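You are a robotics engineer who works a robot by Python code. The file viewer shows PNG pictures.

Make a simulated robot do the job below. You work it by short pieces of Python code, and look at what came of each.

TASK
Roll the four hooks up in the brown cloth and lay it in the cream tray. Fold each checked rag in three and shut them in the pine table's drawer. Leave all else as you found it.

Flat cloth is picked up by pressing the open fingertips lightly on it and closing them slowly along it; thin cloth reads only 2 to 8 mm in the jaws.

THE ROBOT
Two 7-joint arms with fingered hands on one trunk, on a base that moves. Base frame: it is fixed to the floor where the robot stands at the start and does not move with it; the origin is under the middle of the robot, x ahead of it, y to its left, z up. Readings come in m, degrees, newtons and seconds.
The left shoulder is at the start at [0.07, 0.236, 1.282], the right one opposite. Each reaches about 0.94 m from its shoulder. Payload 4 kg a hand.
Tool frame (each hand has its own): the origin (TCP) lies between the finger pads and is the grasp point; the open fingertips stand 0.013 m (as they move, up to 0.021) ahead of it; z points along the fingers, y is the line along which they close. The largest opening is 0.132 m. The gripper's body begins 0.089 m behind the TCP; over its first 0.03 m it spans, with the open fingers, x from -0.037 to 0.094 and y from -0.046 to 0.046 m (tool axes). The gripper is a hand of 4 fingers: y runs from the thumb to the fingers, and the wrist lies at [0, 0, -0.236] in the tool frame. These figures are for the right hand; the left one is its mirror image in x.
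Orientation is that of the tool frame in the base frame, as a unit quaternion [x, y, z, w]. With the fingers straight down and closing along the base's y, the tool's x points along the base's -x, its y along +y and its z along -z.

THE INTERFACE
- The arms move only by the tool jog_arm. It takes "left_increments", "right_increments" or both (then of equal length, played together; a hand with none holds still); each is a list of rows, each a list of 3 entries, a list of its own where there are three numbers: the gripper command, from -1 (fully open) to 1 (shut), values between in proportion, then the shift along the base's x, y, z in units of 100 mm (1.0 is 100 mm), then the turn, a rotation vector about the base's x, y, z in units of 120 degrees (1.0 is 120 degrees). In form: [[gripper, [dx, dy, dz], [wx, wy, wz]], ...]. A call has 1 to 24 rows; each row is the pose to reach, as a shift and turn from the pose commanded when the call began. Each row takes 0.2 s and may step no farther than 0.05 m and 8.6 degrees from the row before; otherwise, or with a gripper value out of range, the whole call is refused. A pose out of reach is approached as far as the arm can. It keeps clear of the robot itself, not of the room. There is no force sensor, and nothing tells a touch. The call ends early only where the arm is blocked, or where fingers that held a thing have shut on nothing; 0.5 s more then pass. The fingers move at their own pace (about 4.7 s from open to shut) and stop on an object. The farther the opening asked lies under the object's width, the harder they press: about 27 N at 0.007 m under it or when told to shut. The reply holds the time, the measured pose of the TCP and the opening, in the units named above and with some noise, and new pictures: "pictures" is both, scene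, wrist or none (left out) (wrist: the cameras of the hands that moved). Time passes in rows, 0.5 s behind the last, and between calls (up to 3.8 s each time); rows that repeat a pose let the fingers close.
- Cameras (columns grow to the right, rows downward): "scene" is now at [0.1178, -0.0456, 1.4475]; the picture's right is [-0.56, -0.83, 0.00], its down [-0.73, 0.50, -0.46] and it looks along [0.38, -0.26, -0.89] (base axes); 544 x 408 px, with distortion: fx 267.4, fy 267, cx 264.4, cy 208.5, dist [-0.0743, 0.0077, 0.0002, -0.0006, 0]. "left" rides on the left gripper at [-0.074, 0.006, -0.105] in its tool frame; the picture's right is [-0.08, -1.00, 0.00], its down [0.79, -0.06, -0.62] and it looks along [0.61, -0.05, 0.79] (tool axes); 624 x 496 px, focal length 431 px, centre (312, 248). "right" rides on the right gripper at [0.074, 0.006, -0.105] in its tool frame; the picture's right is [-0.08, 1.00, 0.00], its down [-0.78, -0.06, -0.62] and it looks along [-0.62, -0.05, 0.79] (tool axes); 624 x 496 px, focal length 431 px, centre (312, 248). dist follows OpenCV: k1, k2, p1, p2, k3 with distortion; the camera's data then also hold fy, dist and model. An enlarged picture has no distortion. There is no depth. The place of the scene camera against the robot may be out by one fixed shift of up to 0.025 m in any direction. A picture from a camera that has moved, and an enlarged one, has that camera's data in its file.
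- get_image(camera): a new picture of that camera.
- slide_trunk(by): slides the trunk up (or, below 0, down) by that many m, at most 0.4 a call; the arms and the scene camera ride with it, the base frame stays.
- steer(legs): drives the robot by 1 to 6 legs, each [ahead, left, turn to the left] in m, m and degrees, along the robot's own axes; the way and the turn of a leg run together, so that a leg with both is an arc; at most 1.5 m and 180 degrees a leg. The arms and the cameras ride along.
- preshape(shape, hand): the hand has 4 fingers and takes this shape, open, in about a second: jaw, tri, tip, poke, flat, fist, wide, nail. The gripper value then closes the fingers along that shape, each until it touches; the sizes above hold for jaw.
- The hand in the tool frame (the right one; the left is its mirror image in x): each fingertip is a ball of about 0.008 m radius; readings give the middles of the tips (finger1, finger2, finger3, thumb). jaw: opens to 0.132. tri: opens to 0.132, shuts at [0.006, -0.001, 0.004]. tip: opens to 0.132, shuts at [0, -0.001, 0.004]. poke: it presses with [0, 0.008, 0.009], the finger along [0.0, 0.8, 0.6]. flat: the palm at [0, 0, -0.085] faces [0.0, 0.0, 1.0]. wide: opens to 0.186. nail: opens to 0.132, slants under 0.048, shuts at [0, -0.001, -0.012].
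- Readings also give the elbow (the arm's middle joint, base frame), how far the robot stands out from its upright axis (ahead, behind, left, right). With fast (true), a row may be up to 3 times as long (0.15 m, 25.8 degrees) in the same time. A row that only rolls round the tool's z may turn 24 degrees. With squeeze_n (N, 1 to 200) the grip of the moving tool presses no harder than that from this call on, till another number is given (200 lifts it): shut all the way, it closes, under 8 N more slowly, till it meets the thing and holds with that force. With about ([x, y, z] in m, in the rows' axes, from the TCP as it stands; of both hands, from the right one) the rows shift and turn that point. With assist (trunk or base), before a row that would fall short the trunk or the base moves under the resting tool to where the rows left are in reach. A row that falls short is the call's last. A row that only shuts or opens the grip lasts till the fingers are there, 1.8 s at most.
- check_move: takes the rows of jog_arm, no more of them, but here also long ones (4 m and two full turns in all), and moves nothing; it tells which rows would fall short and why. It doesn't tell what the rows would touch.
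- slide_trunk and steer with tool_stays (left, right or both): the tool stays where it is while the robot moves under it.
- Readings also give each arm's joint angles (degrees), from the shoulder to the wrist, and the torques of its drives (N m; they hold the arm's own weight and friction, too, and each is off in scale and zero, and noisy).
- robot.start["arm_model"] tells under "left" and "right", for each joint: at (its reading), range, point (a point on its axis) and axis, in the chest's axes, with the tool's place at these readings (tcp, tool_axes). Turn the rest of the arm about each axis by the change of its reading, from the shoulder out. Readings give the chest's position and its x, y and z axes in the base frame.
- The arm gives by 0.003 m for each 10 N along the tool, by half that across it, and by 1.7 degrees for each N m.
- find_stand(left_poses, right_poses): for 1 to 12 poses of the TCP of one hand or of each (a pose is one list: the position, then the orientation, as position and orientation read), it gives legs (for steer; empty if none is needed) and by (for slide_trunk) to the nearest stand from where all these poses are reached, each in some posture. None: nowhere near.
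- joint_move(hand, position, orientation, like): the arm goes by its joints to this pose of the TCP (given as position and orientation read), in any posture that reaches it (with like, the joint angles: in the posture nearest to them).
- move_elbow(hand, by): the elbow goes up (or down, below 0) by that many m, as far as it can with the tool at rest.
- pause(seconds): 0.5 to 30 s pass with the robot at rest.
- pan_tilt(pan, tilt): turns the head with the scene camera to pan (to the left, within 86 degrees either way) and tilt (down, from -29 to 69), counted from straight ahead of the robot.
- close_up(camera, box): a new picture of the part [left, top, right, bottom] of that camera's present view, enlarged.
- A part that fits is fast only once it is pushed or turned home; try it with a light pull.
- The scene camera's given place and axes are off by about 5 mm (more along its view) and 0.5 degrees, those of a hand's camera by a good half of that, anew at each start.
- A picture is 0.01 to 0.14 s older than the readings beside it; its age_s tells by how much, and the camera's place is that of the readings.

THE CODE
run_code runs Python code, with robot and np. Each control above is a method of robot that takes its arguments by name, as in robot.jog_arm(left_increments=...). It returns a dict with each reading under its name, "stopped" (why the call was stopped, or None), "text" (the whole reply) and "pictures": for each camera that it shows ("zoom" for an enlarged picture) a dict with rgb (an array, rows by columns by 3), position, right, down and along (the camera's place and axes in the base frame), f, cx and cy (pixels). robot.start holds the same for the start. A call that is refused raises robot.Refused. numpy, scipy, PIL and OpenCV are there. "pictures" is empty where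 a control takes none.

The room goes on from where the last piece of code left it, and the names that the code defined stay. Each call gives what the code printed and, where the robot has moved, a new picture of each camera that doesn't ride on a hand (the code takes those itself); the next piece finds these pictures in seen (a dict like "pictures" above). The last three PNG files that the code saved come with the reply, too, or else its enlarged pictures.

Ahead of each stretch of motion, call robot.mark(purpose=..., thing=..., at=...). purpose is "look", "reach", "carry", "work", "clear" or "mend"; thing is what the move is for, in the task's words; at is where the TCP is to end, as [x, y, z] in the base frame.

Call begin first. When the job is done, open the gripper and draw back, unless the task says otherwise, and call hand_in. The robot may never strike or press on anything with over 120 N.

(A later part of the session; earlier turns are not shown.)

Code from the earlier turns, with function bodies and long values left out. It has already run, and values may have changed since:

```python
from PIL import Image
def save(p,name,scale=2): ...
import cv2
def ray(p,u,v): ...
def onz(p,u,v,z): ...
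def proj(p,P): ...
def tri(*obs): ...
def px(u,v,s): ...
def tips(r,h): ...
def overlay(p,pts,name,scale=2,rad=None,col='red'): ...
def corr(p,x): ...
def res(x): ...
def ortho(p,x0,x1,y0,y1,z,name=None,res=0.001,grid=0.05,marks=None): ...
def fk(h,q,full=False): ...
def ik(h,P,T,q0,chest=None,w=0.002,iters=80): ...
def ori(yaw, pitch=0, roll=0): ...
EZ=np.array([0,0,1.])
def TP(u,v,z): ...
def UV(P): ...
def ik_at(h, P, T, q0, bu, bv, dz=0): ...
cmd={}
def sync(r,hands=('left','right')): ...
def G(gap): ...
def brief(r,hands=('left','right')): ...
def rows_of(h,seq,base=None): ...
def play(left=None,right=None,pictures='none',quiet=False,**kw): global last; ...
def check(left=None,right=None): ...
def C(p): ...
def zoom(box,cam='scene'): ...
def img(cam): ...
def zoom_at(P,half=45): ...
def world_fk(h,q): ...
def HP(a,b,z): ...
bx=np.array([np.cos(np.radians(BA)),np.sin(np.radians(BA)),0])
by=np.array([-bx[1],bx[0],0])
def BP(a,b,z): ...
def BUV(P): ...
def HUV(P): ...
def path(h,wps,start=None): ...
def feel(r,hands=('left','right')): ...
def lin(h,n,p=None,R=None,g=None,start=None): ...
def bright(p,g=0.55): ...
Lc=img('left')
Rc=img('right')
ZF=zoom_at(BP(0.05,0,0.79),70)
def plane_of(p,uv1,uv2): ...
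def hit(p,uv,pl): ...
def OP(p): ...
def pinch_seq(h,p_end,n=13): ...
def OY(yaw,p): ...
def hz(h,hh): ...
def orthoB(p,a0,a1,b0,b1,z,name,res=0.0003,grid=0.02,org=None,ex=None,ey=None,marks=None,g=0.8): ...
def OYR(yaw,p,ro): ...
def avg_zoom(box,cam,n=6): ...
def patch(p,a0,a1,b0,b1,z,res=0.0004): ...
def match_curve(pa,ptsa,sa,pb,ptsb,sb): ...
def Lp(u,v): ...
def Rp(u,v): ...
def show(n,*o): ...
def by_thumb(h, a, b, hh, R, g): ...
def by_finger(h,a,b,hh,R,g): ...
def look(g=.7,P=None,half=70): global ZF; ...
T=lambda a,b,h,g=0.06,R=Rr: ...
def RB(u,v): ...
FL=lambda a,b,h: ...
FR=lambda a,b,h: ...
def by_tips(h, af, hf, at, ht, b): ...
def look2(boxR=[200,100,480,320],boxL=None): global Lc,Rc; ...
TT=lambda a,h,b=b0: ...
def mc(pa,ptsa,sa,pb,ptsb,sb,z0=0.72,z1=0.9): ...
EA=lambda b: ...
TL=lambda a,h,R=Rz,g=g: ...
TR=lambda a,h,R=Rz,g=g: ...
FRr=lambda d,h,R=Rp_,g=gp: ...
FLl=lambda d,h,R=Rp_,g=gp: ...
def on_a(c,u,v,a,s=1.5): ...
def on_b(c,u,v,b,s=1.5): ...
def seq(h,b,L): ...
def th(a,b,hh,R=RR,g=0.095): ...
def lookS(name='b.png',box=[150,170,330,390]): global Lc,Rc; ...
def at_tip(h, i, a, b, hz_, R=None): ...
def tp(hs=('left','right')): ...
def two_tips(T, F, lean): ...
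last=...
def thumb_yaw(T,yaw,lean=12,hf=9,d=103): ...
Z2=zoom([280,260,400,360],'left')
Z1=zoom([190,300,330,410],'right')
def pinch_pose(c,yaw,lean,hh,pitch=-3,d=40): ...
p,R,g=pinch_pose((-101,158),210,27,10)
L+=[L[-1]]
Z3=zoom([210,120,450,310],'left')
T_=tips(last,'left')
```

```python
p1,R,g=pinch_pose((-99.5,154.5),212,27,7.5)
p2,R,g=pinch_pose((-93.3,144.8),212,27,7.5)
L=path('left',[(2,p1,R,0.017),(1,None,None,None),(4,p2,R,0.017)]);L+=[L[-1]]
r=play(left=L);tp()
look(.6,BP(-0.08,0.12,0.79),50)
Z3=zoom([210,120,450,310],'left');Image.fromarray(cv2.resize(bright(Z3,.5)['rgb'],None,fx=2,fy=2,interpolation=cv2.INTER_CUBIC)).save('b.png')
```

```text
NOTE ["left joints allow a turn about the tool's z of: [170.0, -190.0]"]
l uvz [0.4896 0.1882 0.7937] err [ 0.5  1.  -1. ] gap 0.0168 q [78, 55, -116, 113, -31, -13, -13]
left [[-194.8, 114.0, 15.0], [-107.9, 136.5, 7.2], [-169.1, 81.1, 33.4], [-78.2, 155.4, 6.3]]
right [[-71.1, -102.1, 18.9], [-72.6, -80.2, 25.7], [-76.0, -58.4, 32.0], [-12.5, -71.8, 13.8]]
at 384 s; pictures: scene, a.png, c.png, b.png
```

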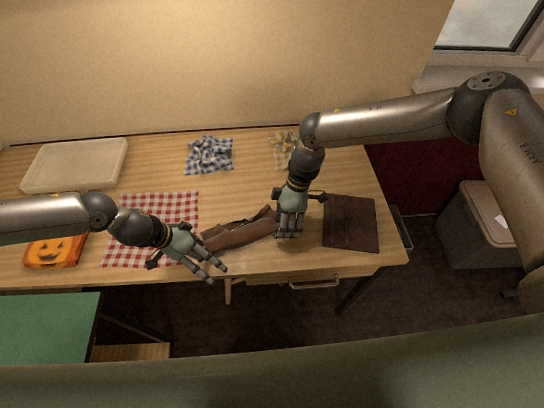

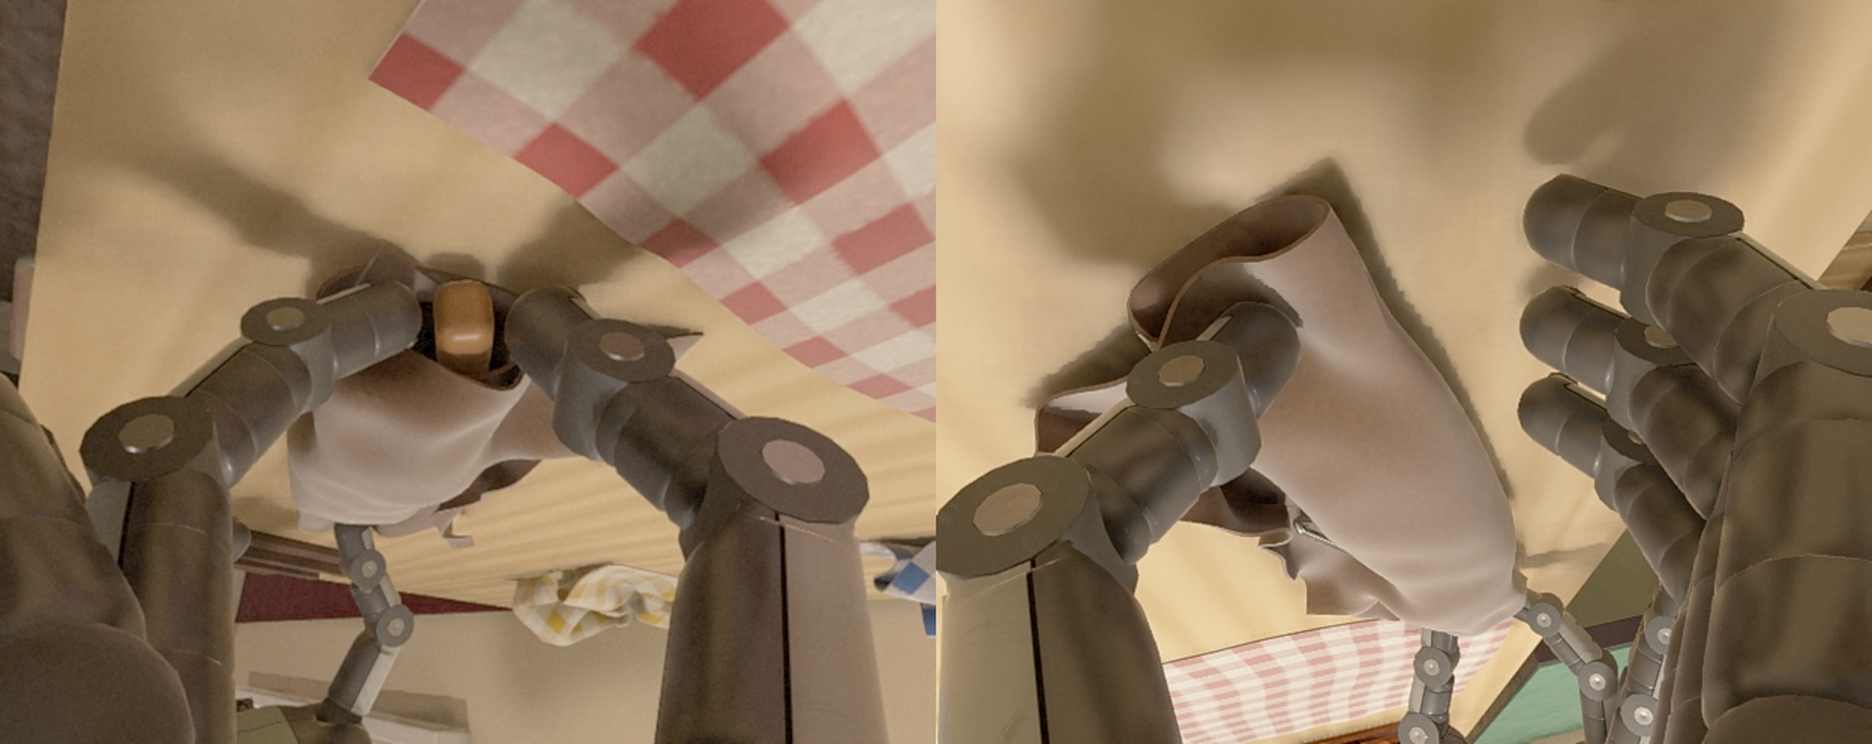

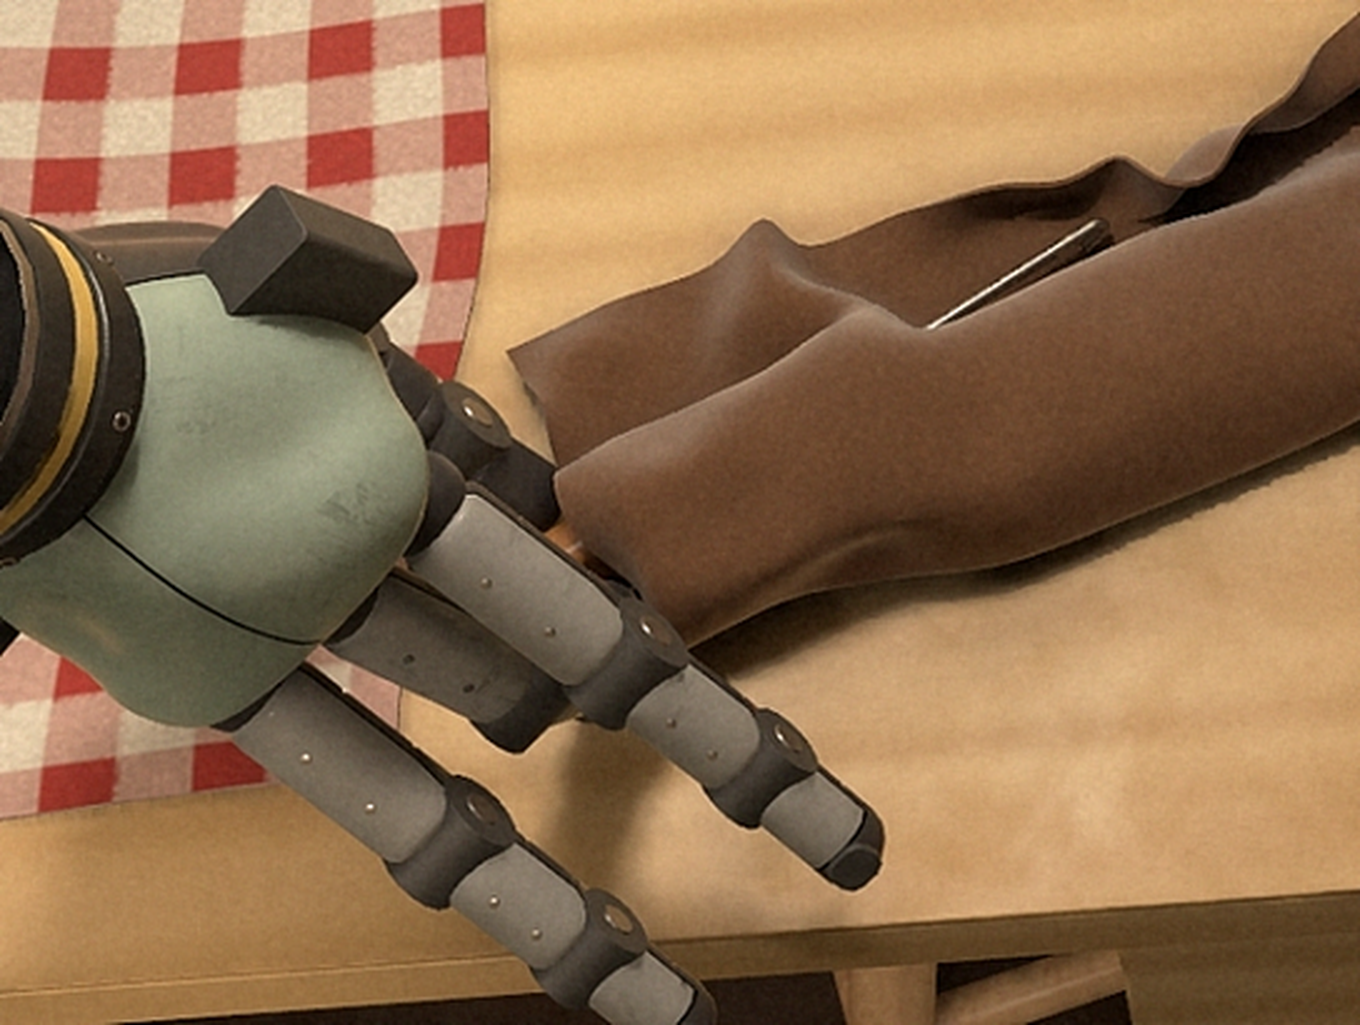

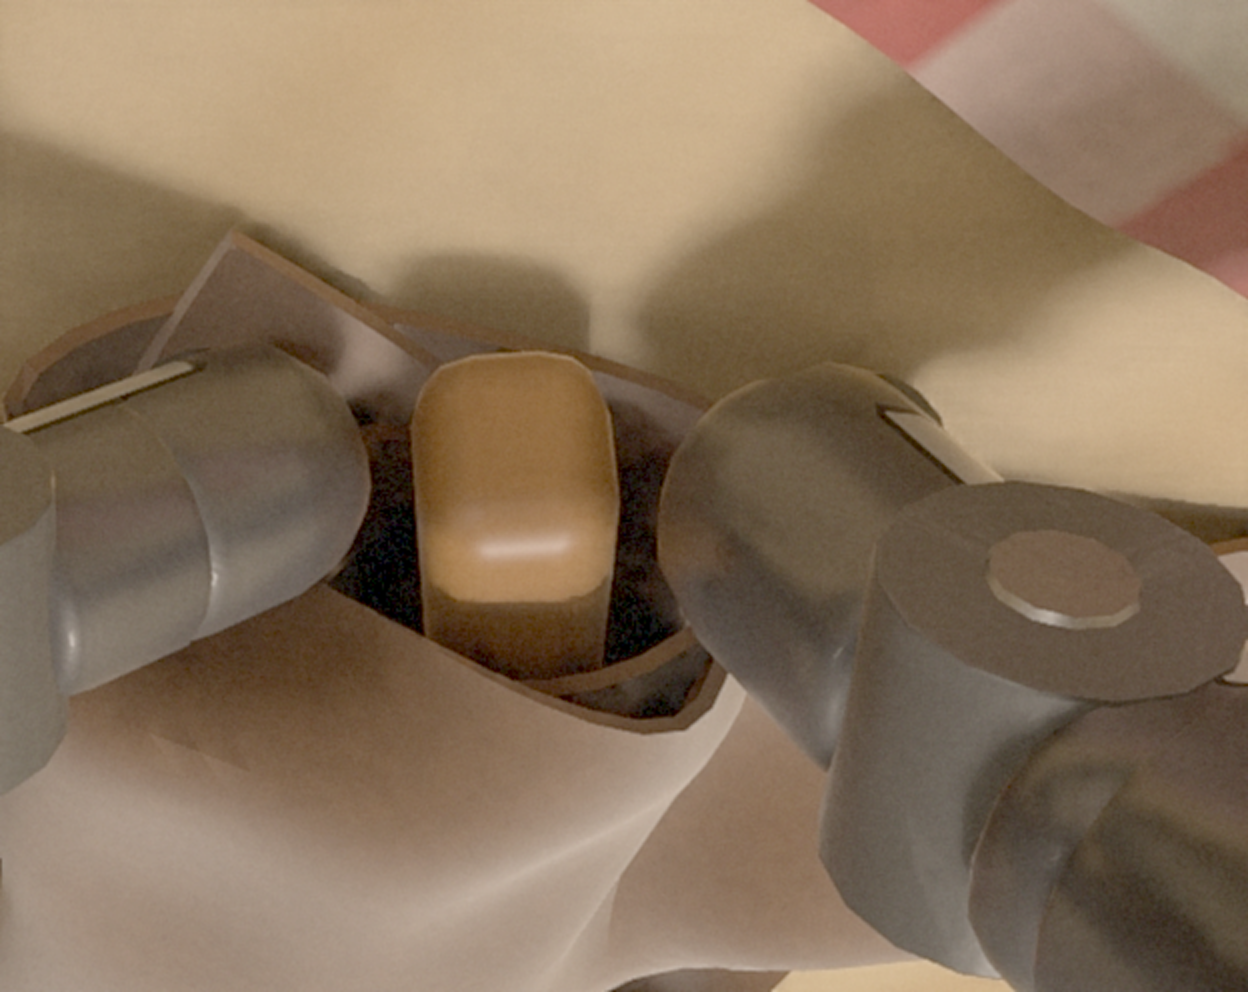

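```python
p2,R,g=pinch_pose((-90.6,140.6),212,27,8)
L=path('left',[(3,p2,R,0.017),(3,None,None,0.0)]);L+=[L[-1]]*2
r=play(left=L,squeeze_n=18);tp();feel(r,['left'])
look(.6,BP(-0.07,0.10,0.79),55)
Z3=zoom([210,120,450,310],'left');Image.fromarray(cv2.resize(bright(Z3,.5)['rgb'],None,fx=2,fy=2,interpolation=cv2.INTER_CUBIC)).save('b.png')
```

```text
NOTE ["left joints allow a turn about the tool's z of: [170.0, -190.0]"]
l uvz [0.4924 0.1834 0.7944] err [ 0.7  0.5 -0.8] gap 0.013 q [78, 54, -116, 112, -31, -13, -12]
left [[-175.5, 114.0, 3.8], [-101.3, 134.5, 8.4], [-155.4, 78.7, 26.6], [-80.7, 148.7, 9.1]]
right [[-71.2, -102.1, 18.7], [-72.7, -80.3, 25.5], [-76.1, -58.4, 31.8], [-11.8, -71.3, 14.2]]
l tq [14.33, 2.56, 8.06, 3.32, 0.7, 0.04, -0.09] tips [[85.0, 1.3], [11.5, 4.0], [87.7, -0.4], [-13.4, 1.8]]
at 386 s; pictures: scene, a.png, c.png, b.png
```

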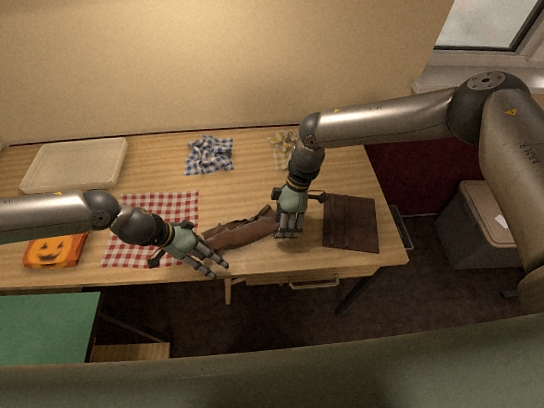

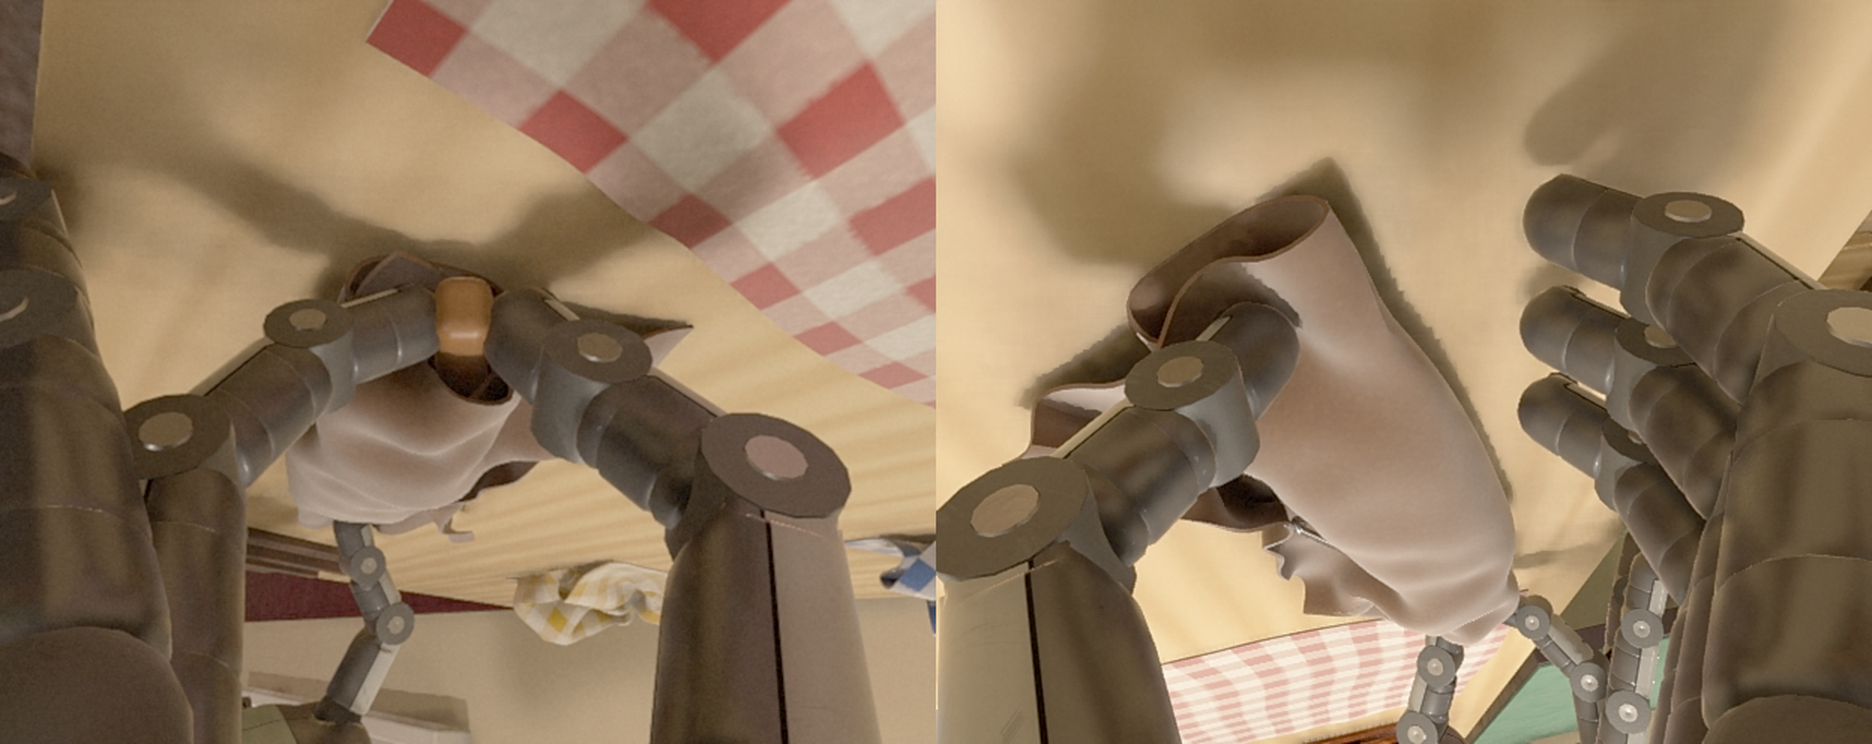

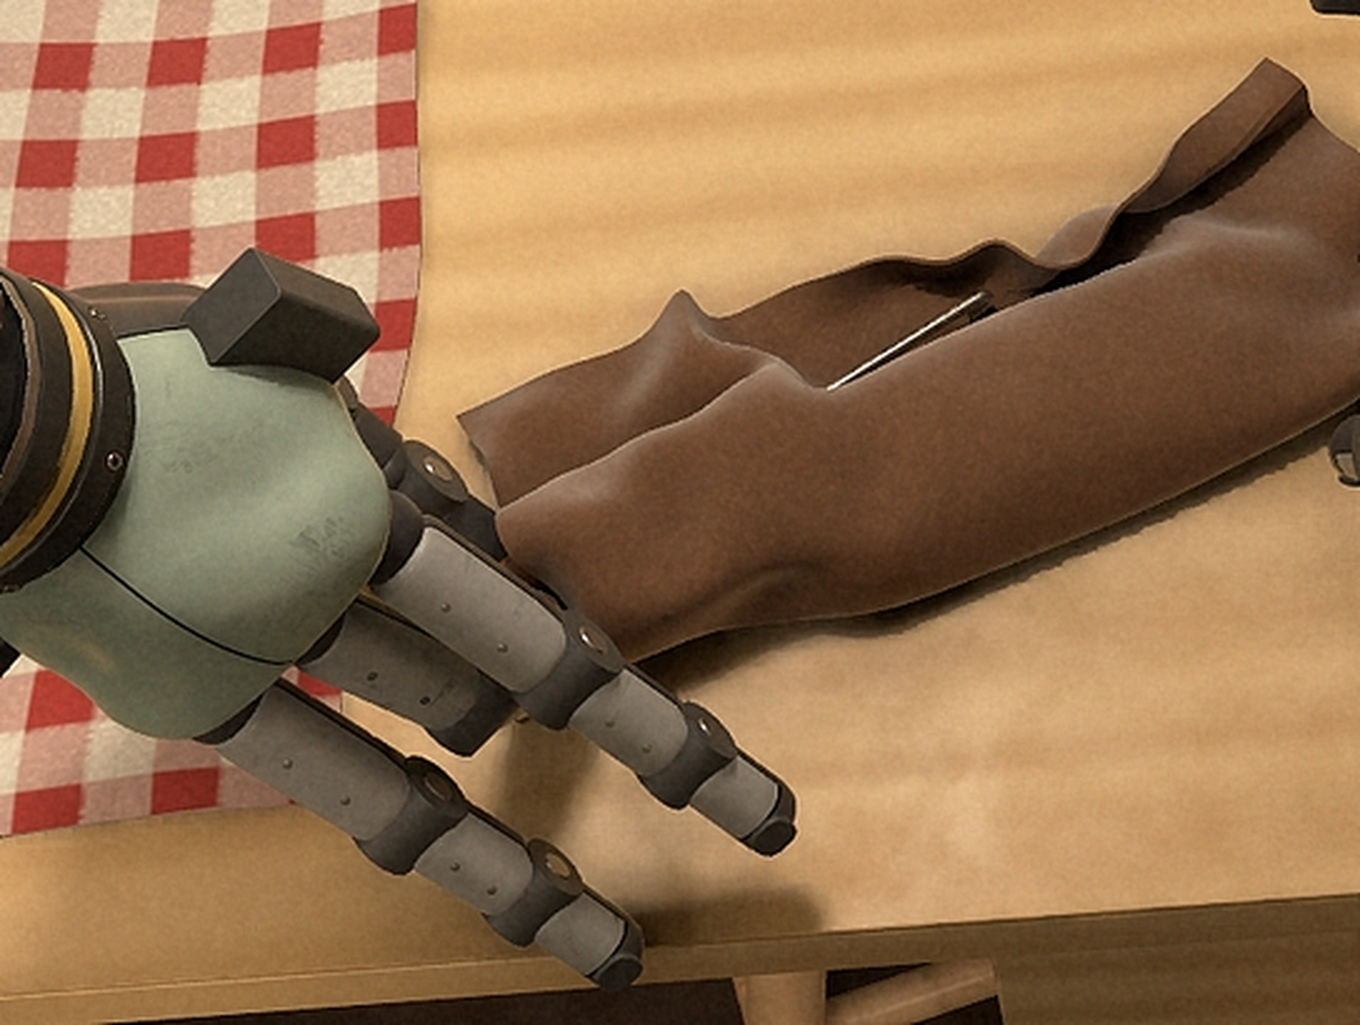

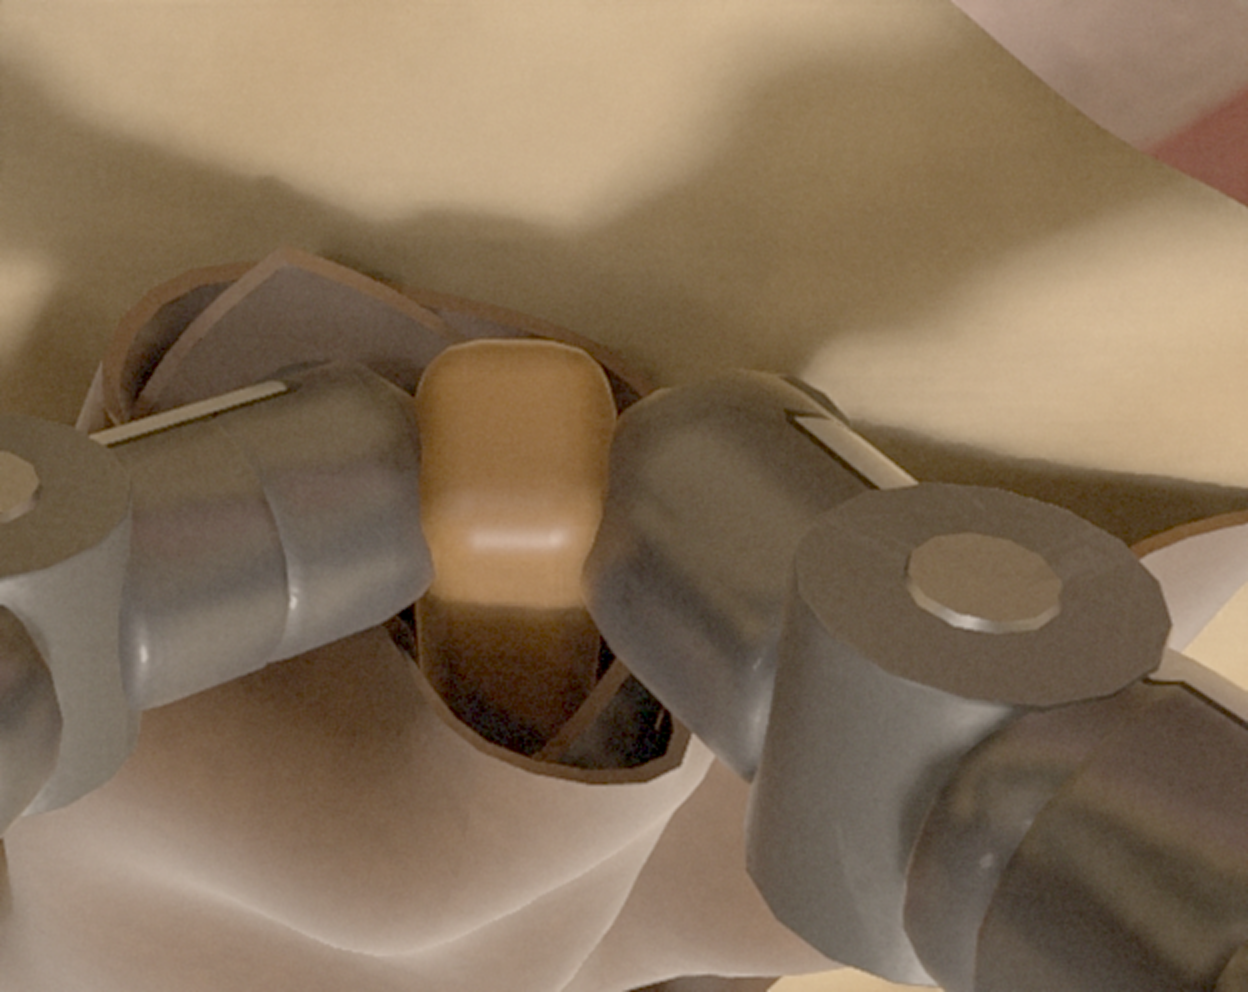

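```python
p0=cmd['left'][0].copy();P_BUTT0=p0.copy()
L=path('left',[(3,p0-0.004*bx+0.009*by+0.003*EZ,None,None),(8,p0-0.015*bx+0.035*by+0.005*EZ,None,None)])
r=play(left=L);tp();feel(r)
look(.6,BP(-0.06,0.07,0.79),65)
```

```text
NOTE ["left joints allow a turn about the tool's z of: [160.0, -190.0]"]
l uvz [0.4786 0.2188 0.7988] err [ 1.   0.4 -1.4] gap 0.0127 q [78, 60, -116, 115, -31, -11, -16]
left [[-189.2, 149.3, 7.1], [-116.0, 169.4, 12.8], [-170.1, 113.7, 30.9], [-95.4, 183.6, 13.5]]
right [[-72.1, -101.5, 18.1], [-73.6, -79.7, 24.9], [-77.0, -57.9, 31.3], [-12.8, -70.4, 13.3]]
l tq [13.05, 3.31, 7.14, 3.0, 0.37, -0.05, -0.1] tips [[83.9, 2.3], [11.5, 4.0], [87.7, -0.4], [-13.4, 1.8]]
r tq [23.75, 0.49, 7.2, -1.24, -0.11, 0.19, 0.03] tips [[30.1, 5.1], [29.8, 4.6], [31.2, 5.0], [-32.8, 3.1]]
at 390 s; pictures: scene, a.png, c.png
```

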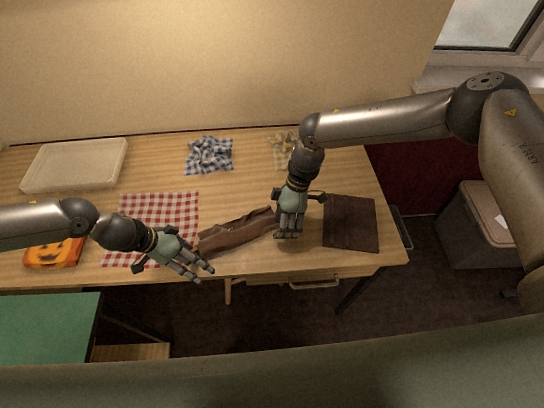

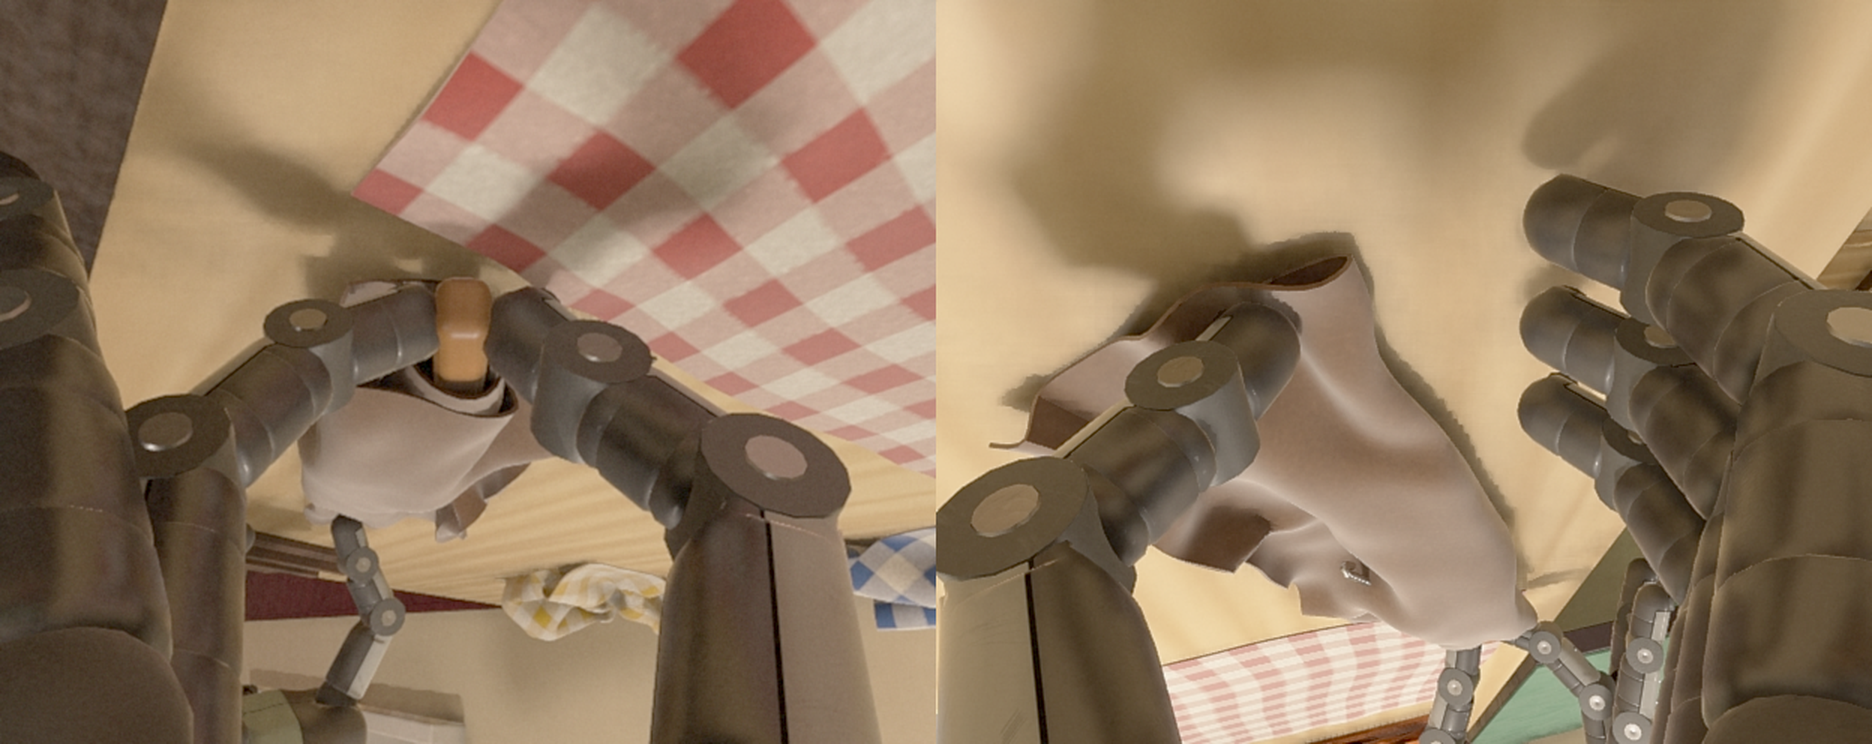

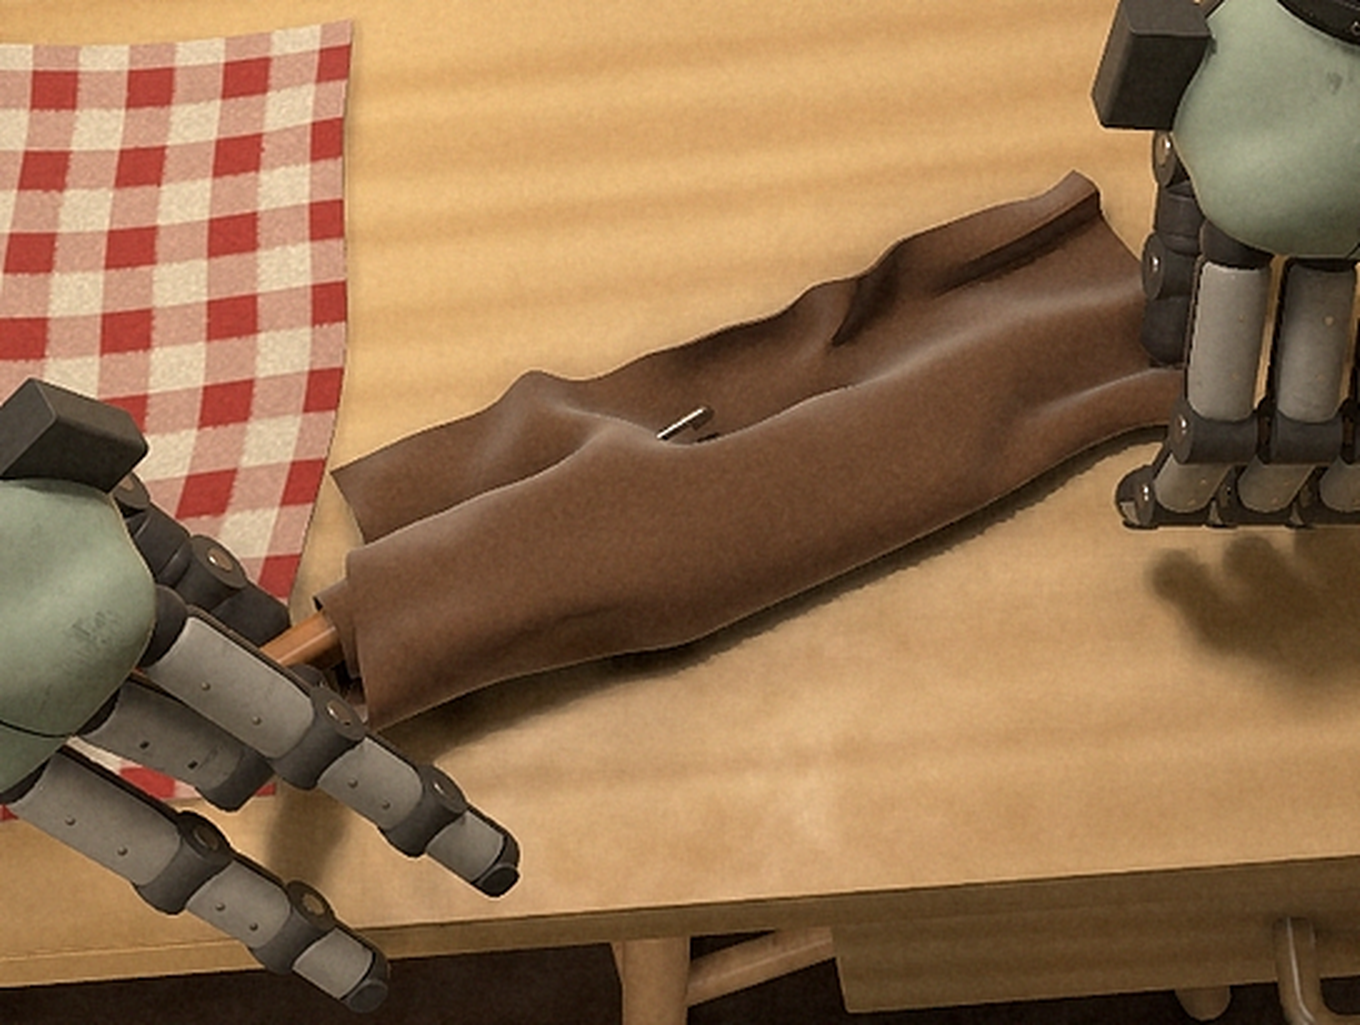

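```python
p0=cmd['right'][0].copy();d_=-0.008*bx+0.023*by
R_=path('right',[(2,p0+0.016*EZ,None,None),(3,p0+d_+0.018*EZ,None,None),(3,p0+d_-0.0008*EZ,None,None)])
r=play(right=R_);tp(['right']);feel(r,['right'])
look(.6,BP(-0.06,0.07,0.79),65)
```

```text
NOTE ["right joints allow a turn about the tool's z of: [220.0, -160.0]"]
r uvz [ 0.5279 -0.0132  0.8055] err [-0.1  2.   1.5] gap 0.0447 q [87, 18, -120, 81, -51, 20, -29]
right [[-79.7, -78.4, 17.6], [-81.2, -56.6, 24.4], [-84.6, -34.8, 30.8], [-20.4, -47.4, 12.8]]
r tq [22.9, 0.84, 7.39, -0.44, 0.03, 0.24, 0.01] tips [[30.1, 5.1], [29.8, 4.6], [31.2, 5.0], [-32.8, 3.1]]
at 396 s; pictures: scene, a.png, c.png
```

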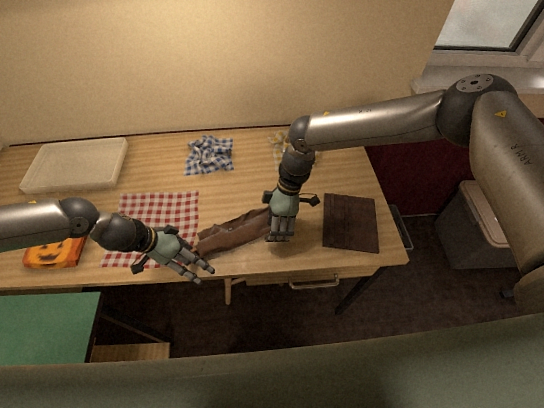

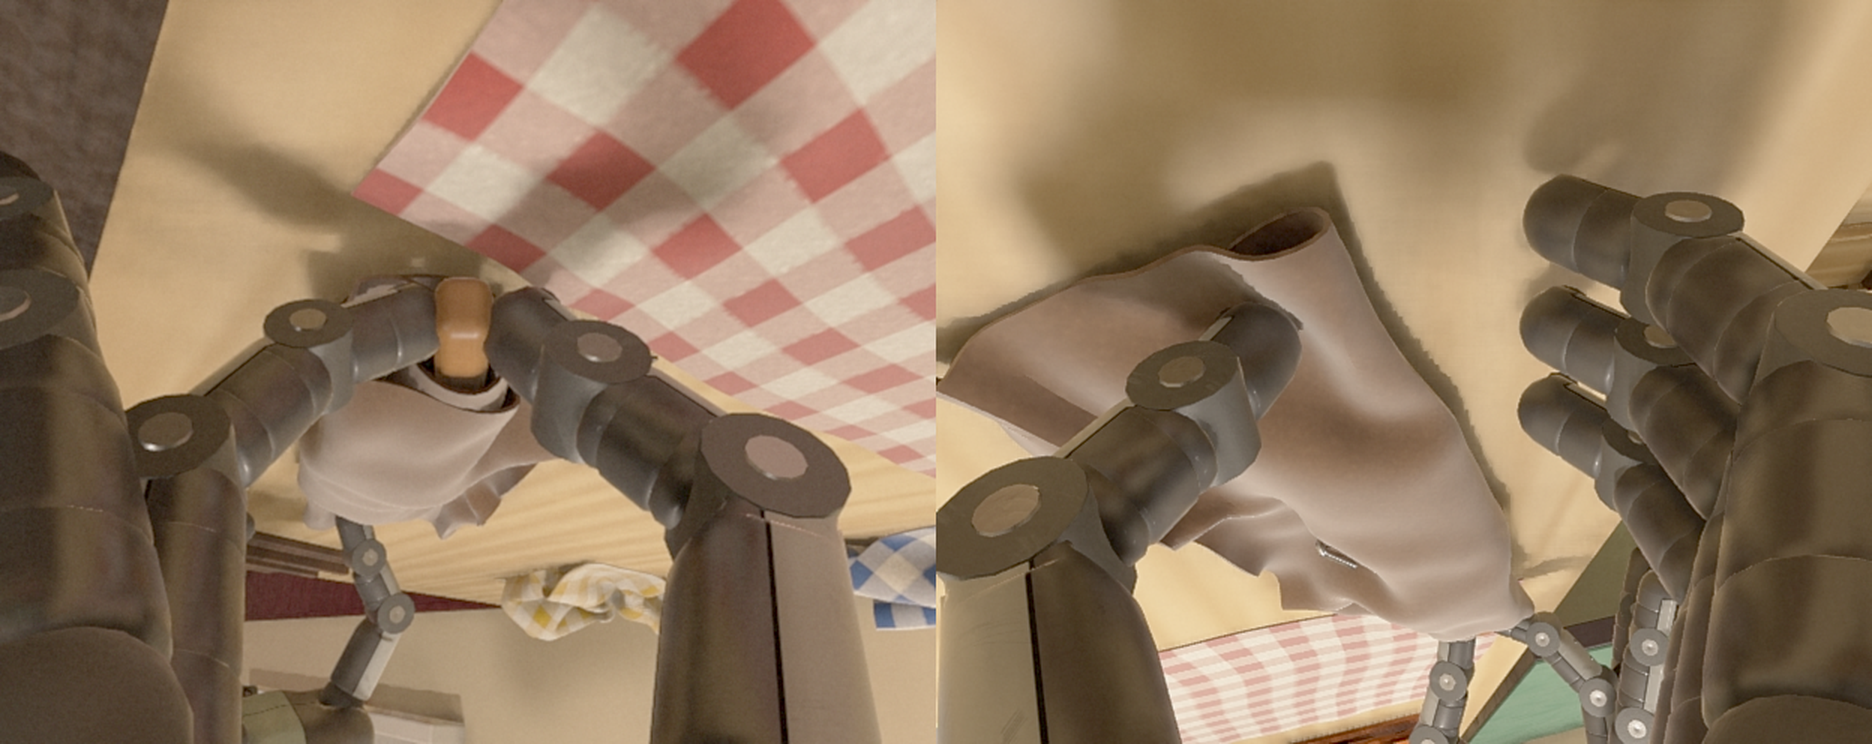

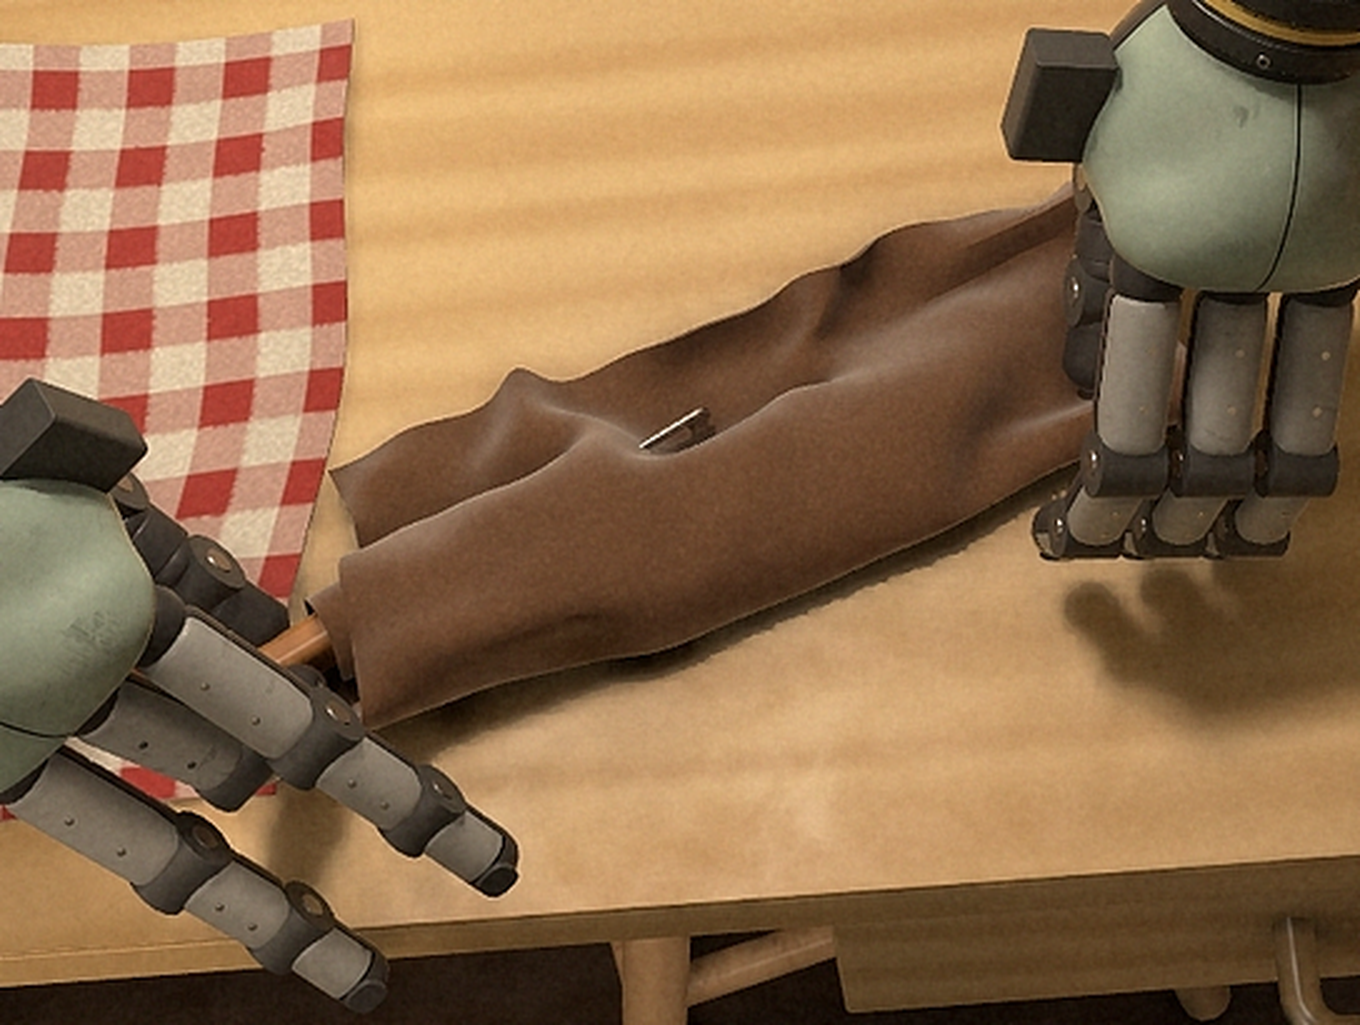

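```python
p0=cmd['left'][0].copy()
R_=lin('right',2,cmd['right'][0]-0.0018*EZ)
L=path('left',[(1,None,None,None),(10,p0-0.012*bx+0.028*by+0.001*EZ,None,None)])
r=play(left=L,right=R_);tp();feel(r)
look(.6,BP(-0.06,0.07,0.79),65)
Z1=zoom([200,320,340,430],'right');Image.fromarray(cv2.resize(bright(Z1,.6)['rgb'],None,fx=1.5,fy=1.5,interpolation=cv2.INTER_CUBIC)).save('b.png')
```

```text
NOTE ["left joints allow a turn about the tool's z of: [160.0, -190.0]", "right joints allow a turn about the tool's z of: [220.0, -160.0]"]
l uvz [0.4678 0.2457 0.8003] err [ 1.2 -1.  -0.9] gap 0.0127 q [78, 65, -117, 116, -31, -9, -20]
r uvz [ 0.5279 -0.0116  0.8049] err [0.  3.6 2.7] gap 0.0445 q [87, 18, -120, 82, -51, 20, -29]
left [[-200.8, 175.9, 8.5], [-127.6, 196.0, 14.3], [-181.8, 140.4, 32.5], [-107.1, 210.3, 15.0]]
right [[-79.7, -77.0, 16.7], [-81.3, -55.2, 23.6], [-84.9, -33.4, 30.1], [-22.4, -46.8, 13.1]]
l tq [11.81, 5.27, 6.22, 2.35, -0.41, -0.59, -0.11] tips [[83.9, 2.3], [11.5, 4.0], [87.7, -0.4], [-13.4, 1.8]]
r tq [22.07, 2.24, 4.92, -1.45, -0.6, -0.63, 0.13] tips [[30.1, 5.1], [29.8, 4.6], [31.2, 5.0], [-30.6, 2.7]]
at 402 s; pictures: scene, a.png, c.png, b.png
```

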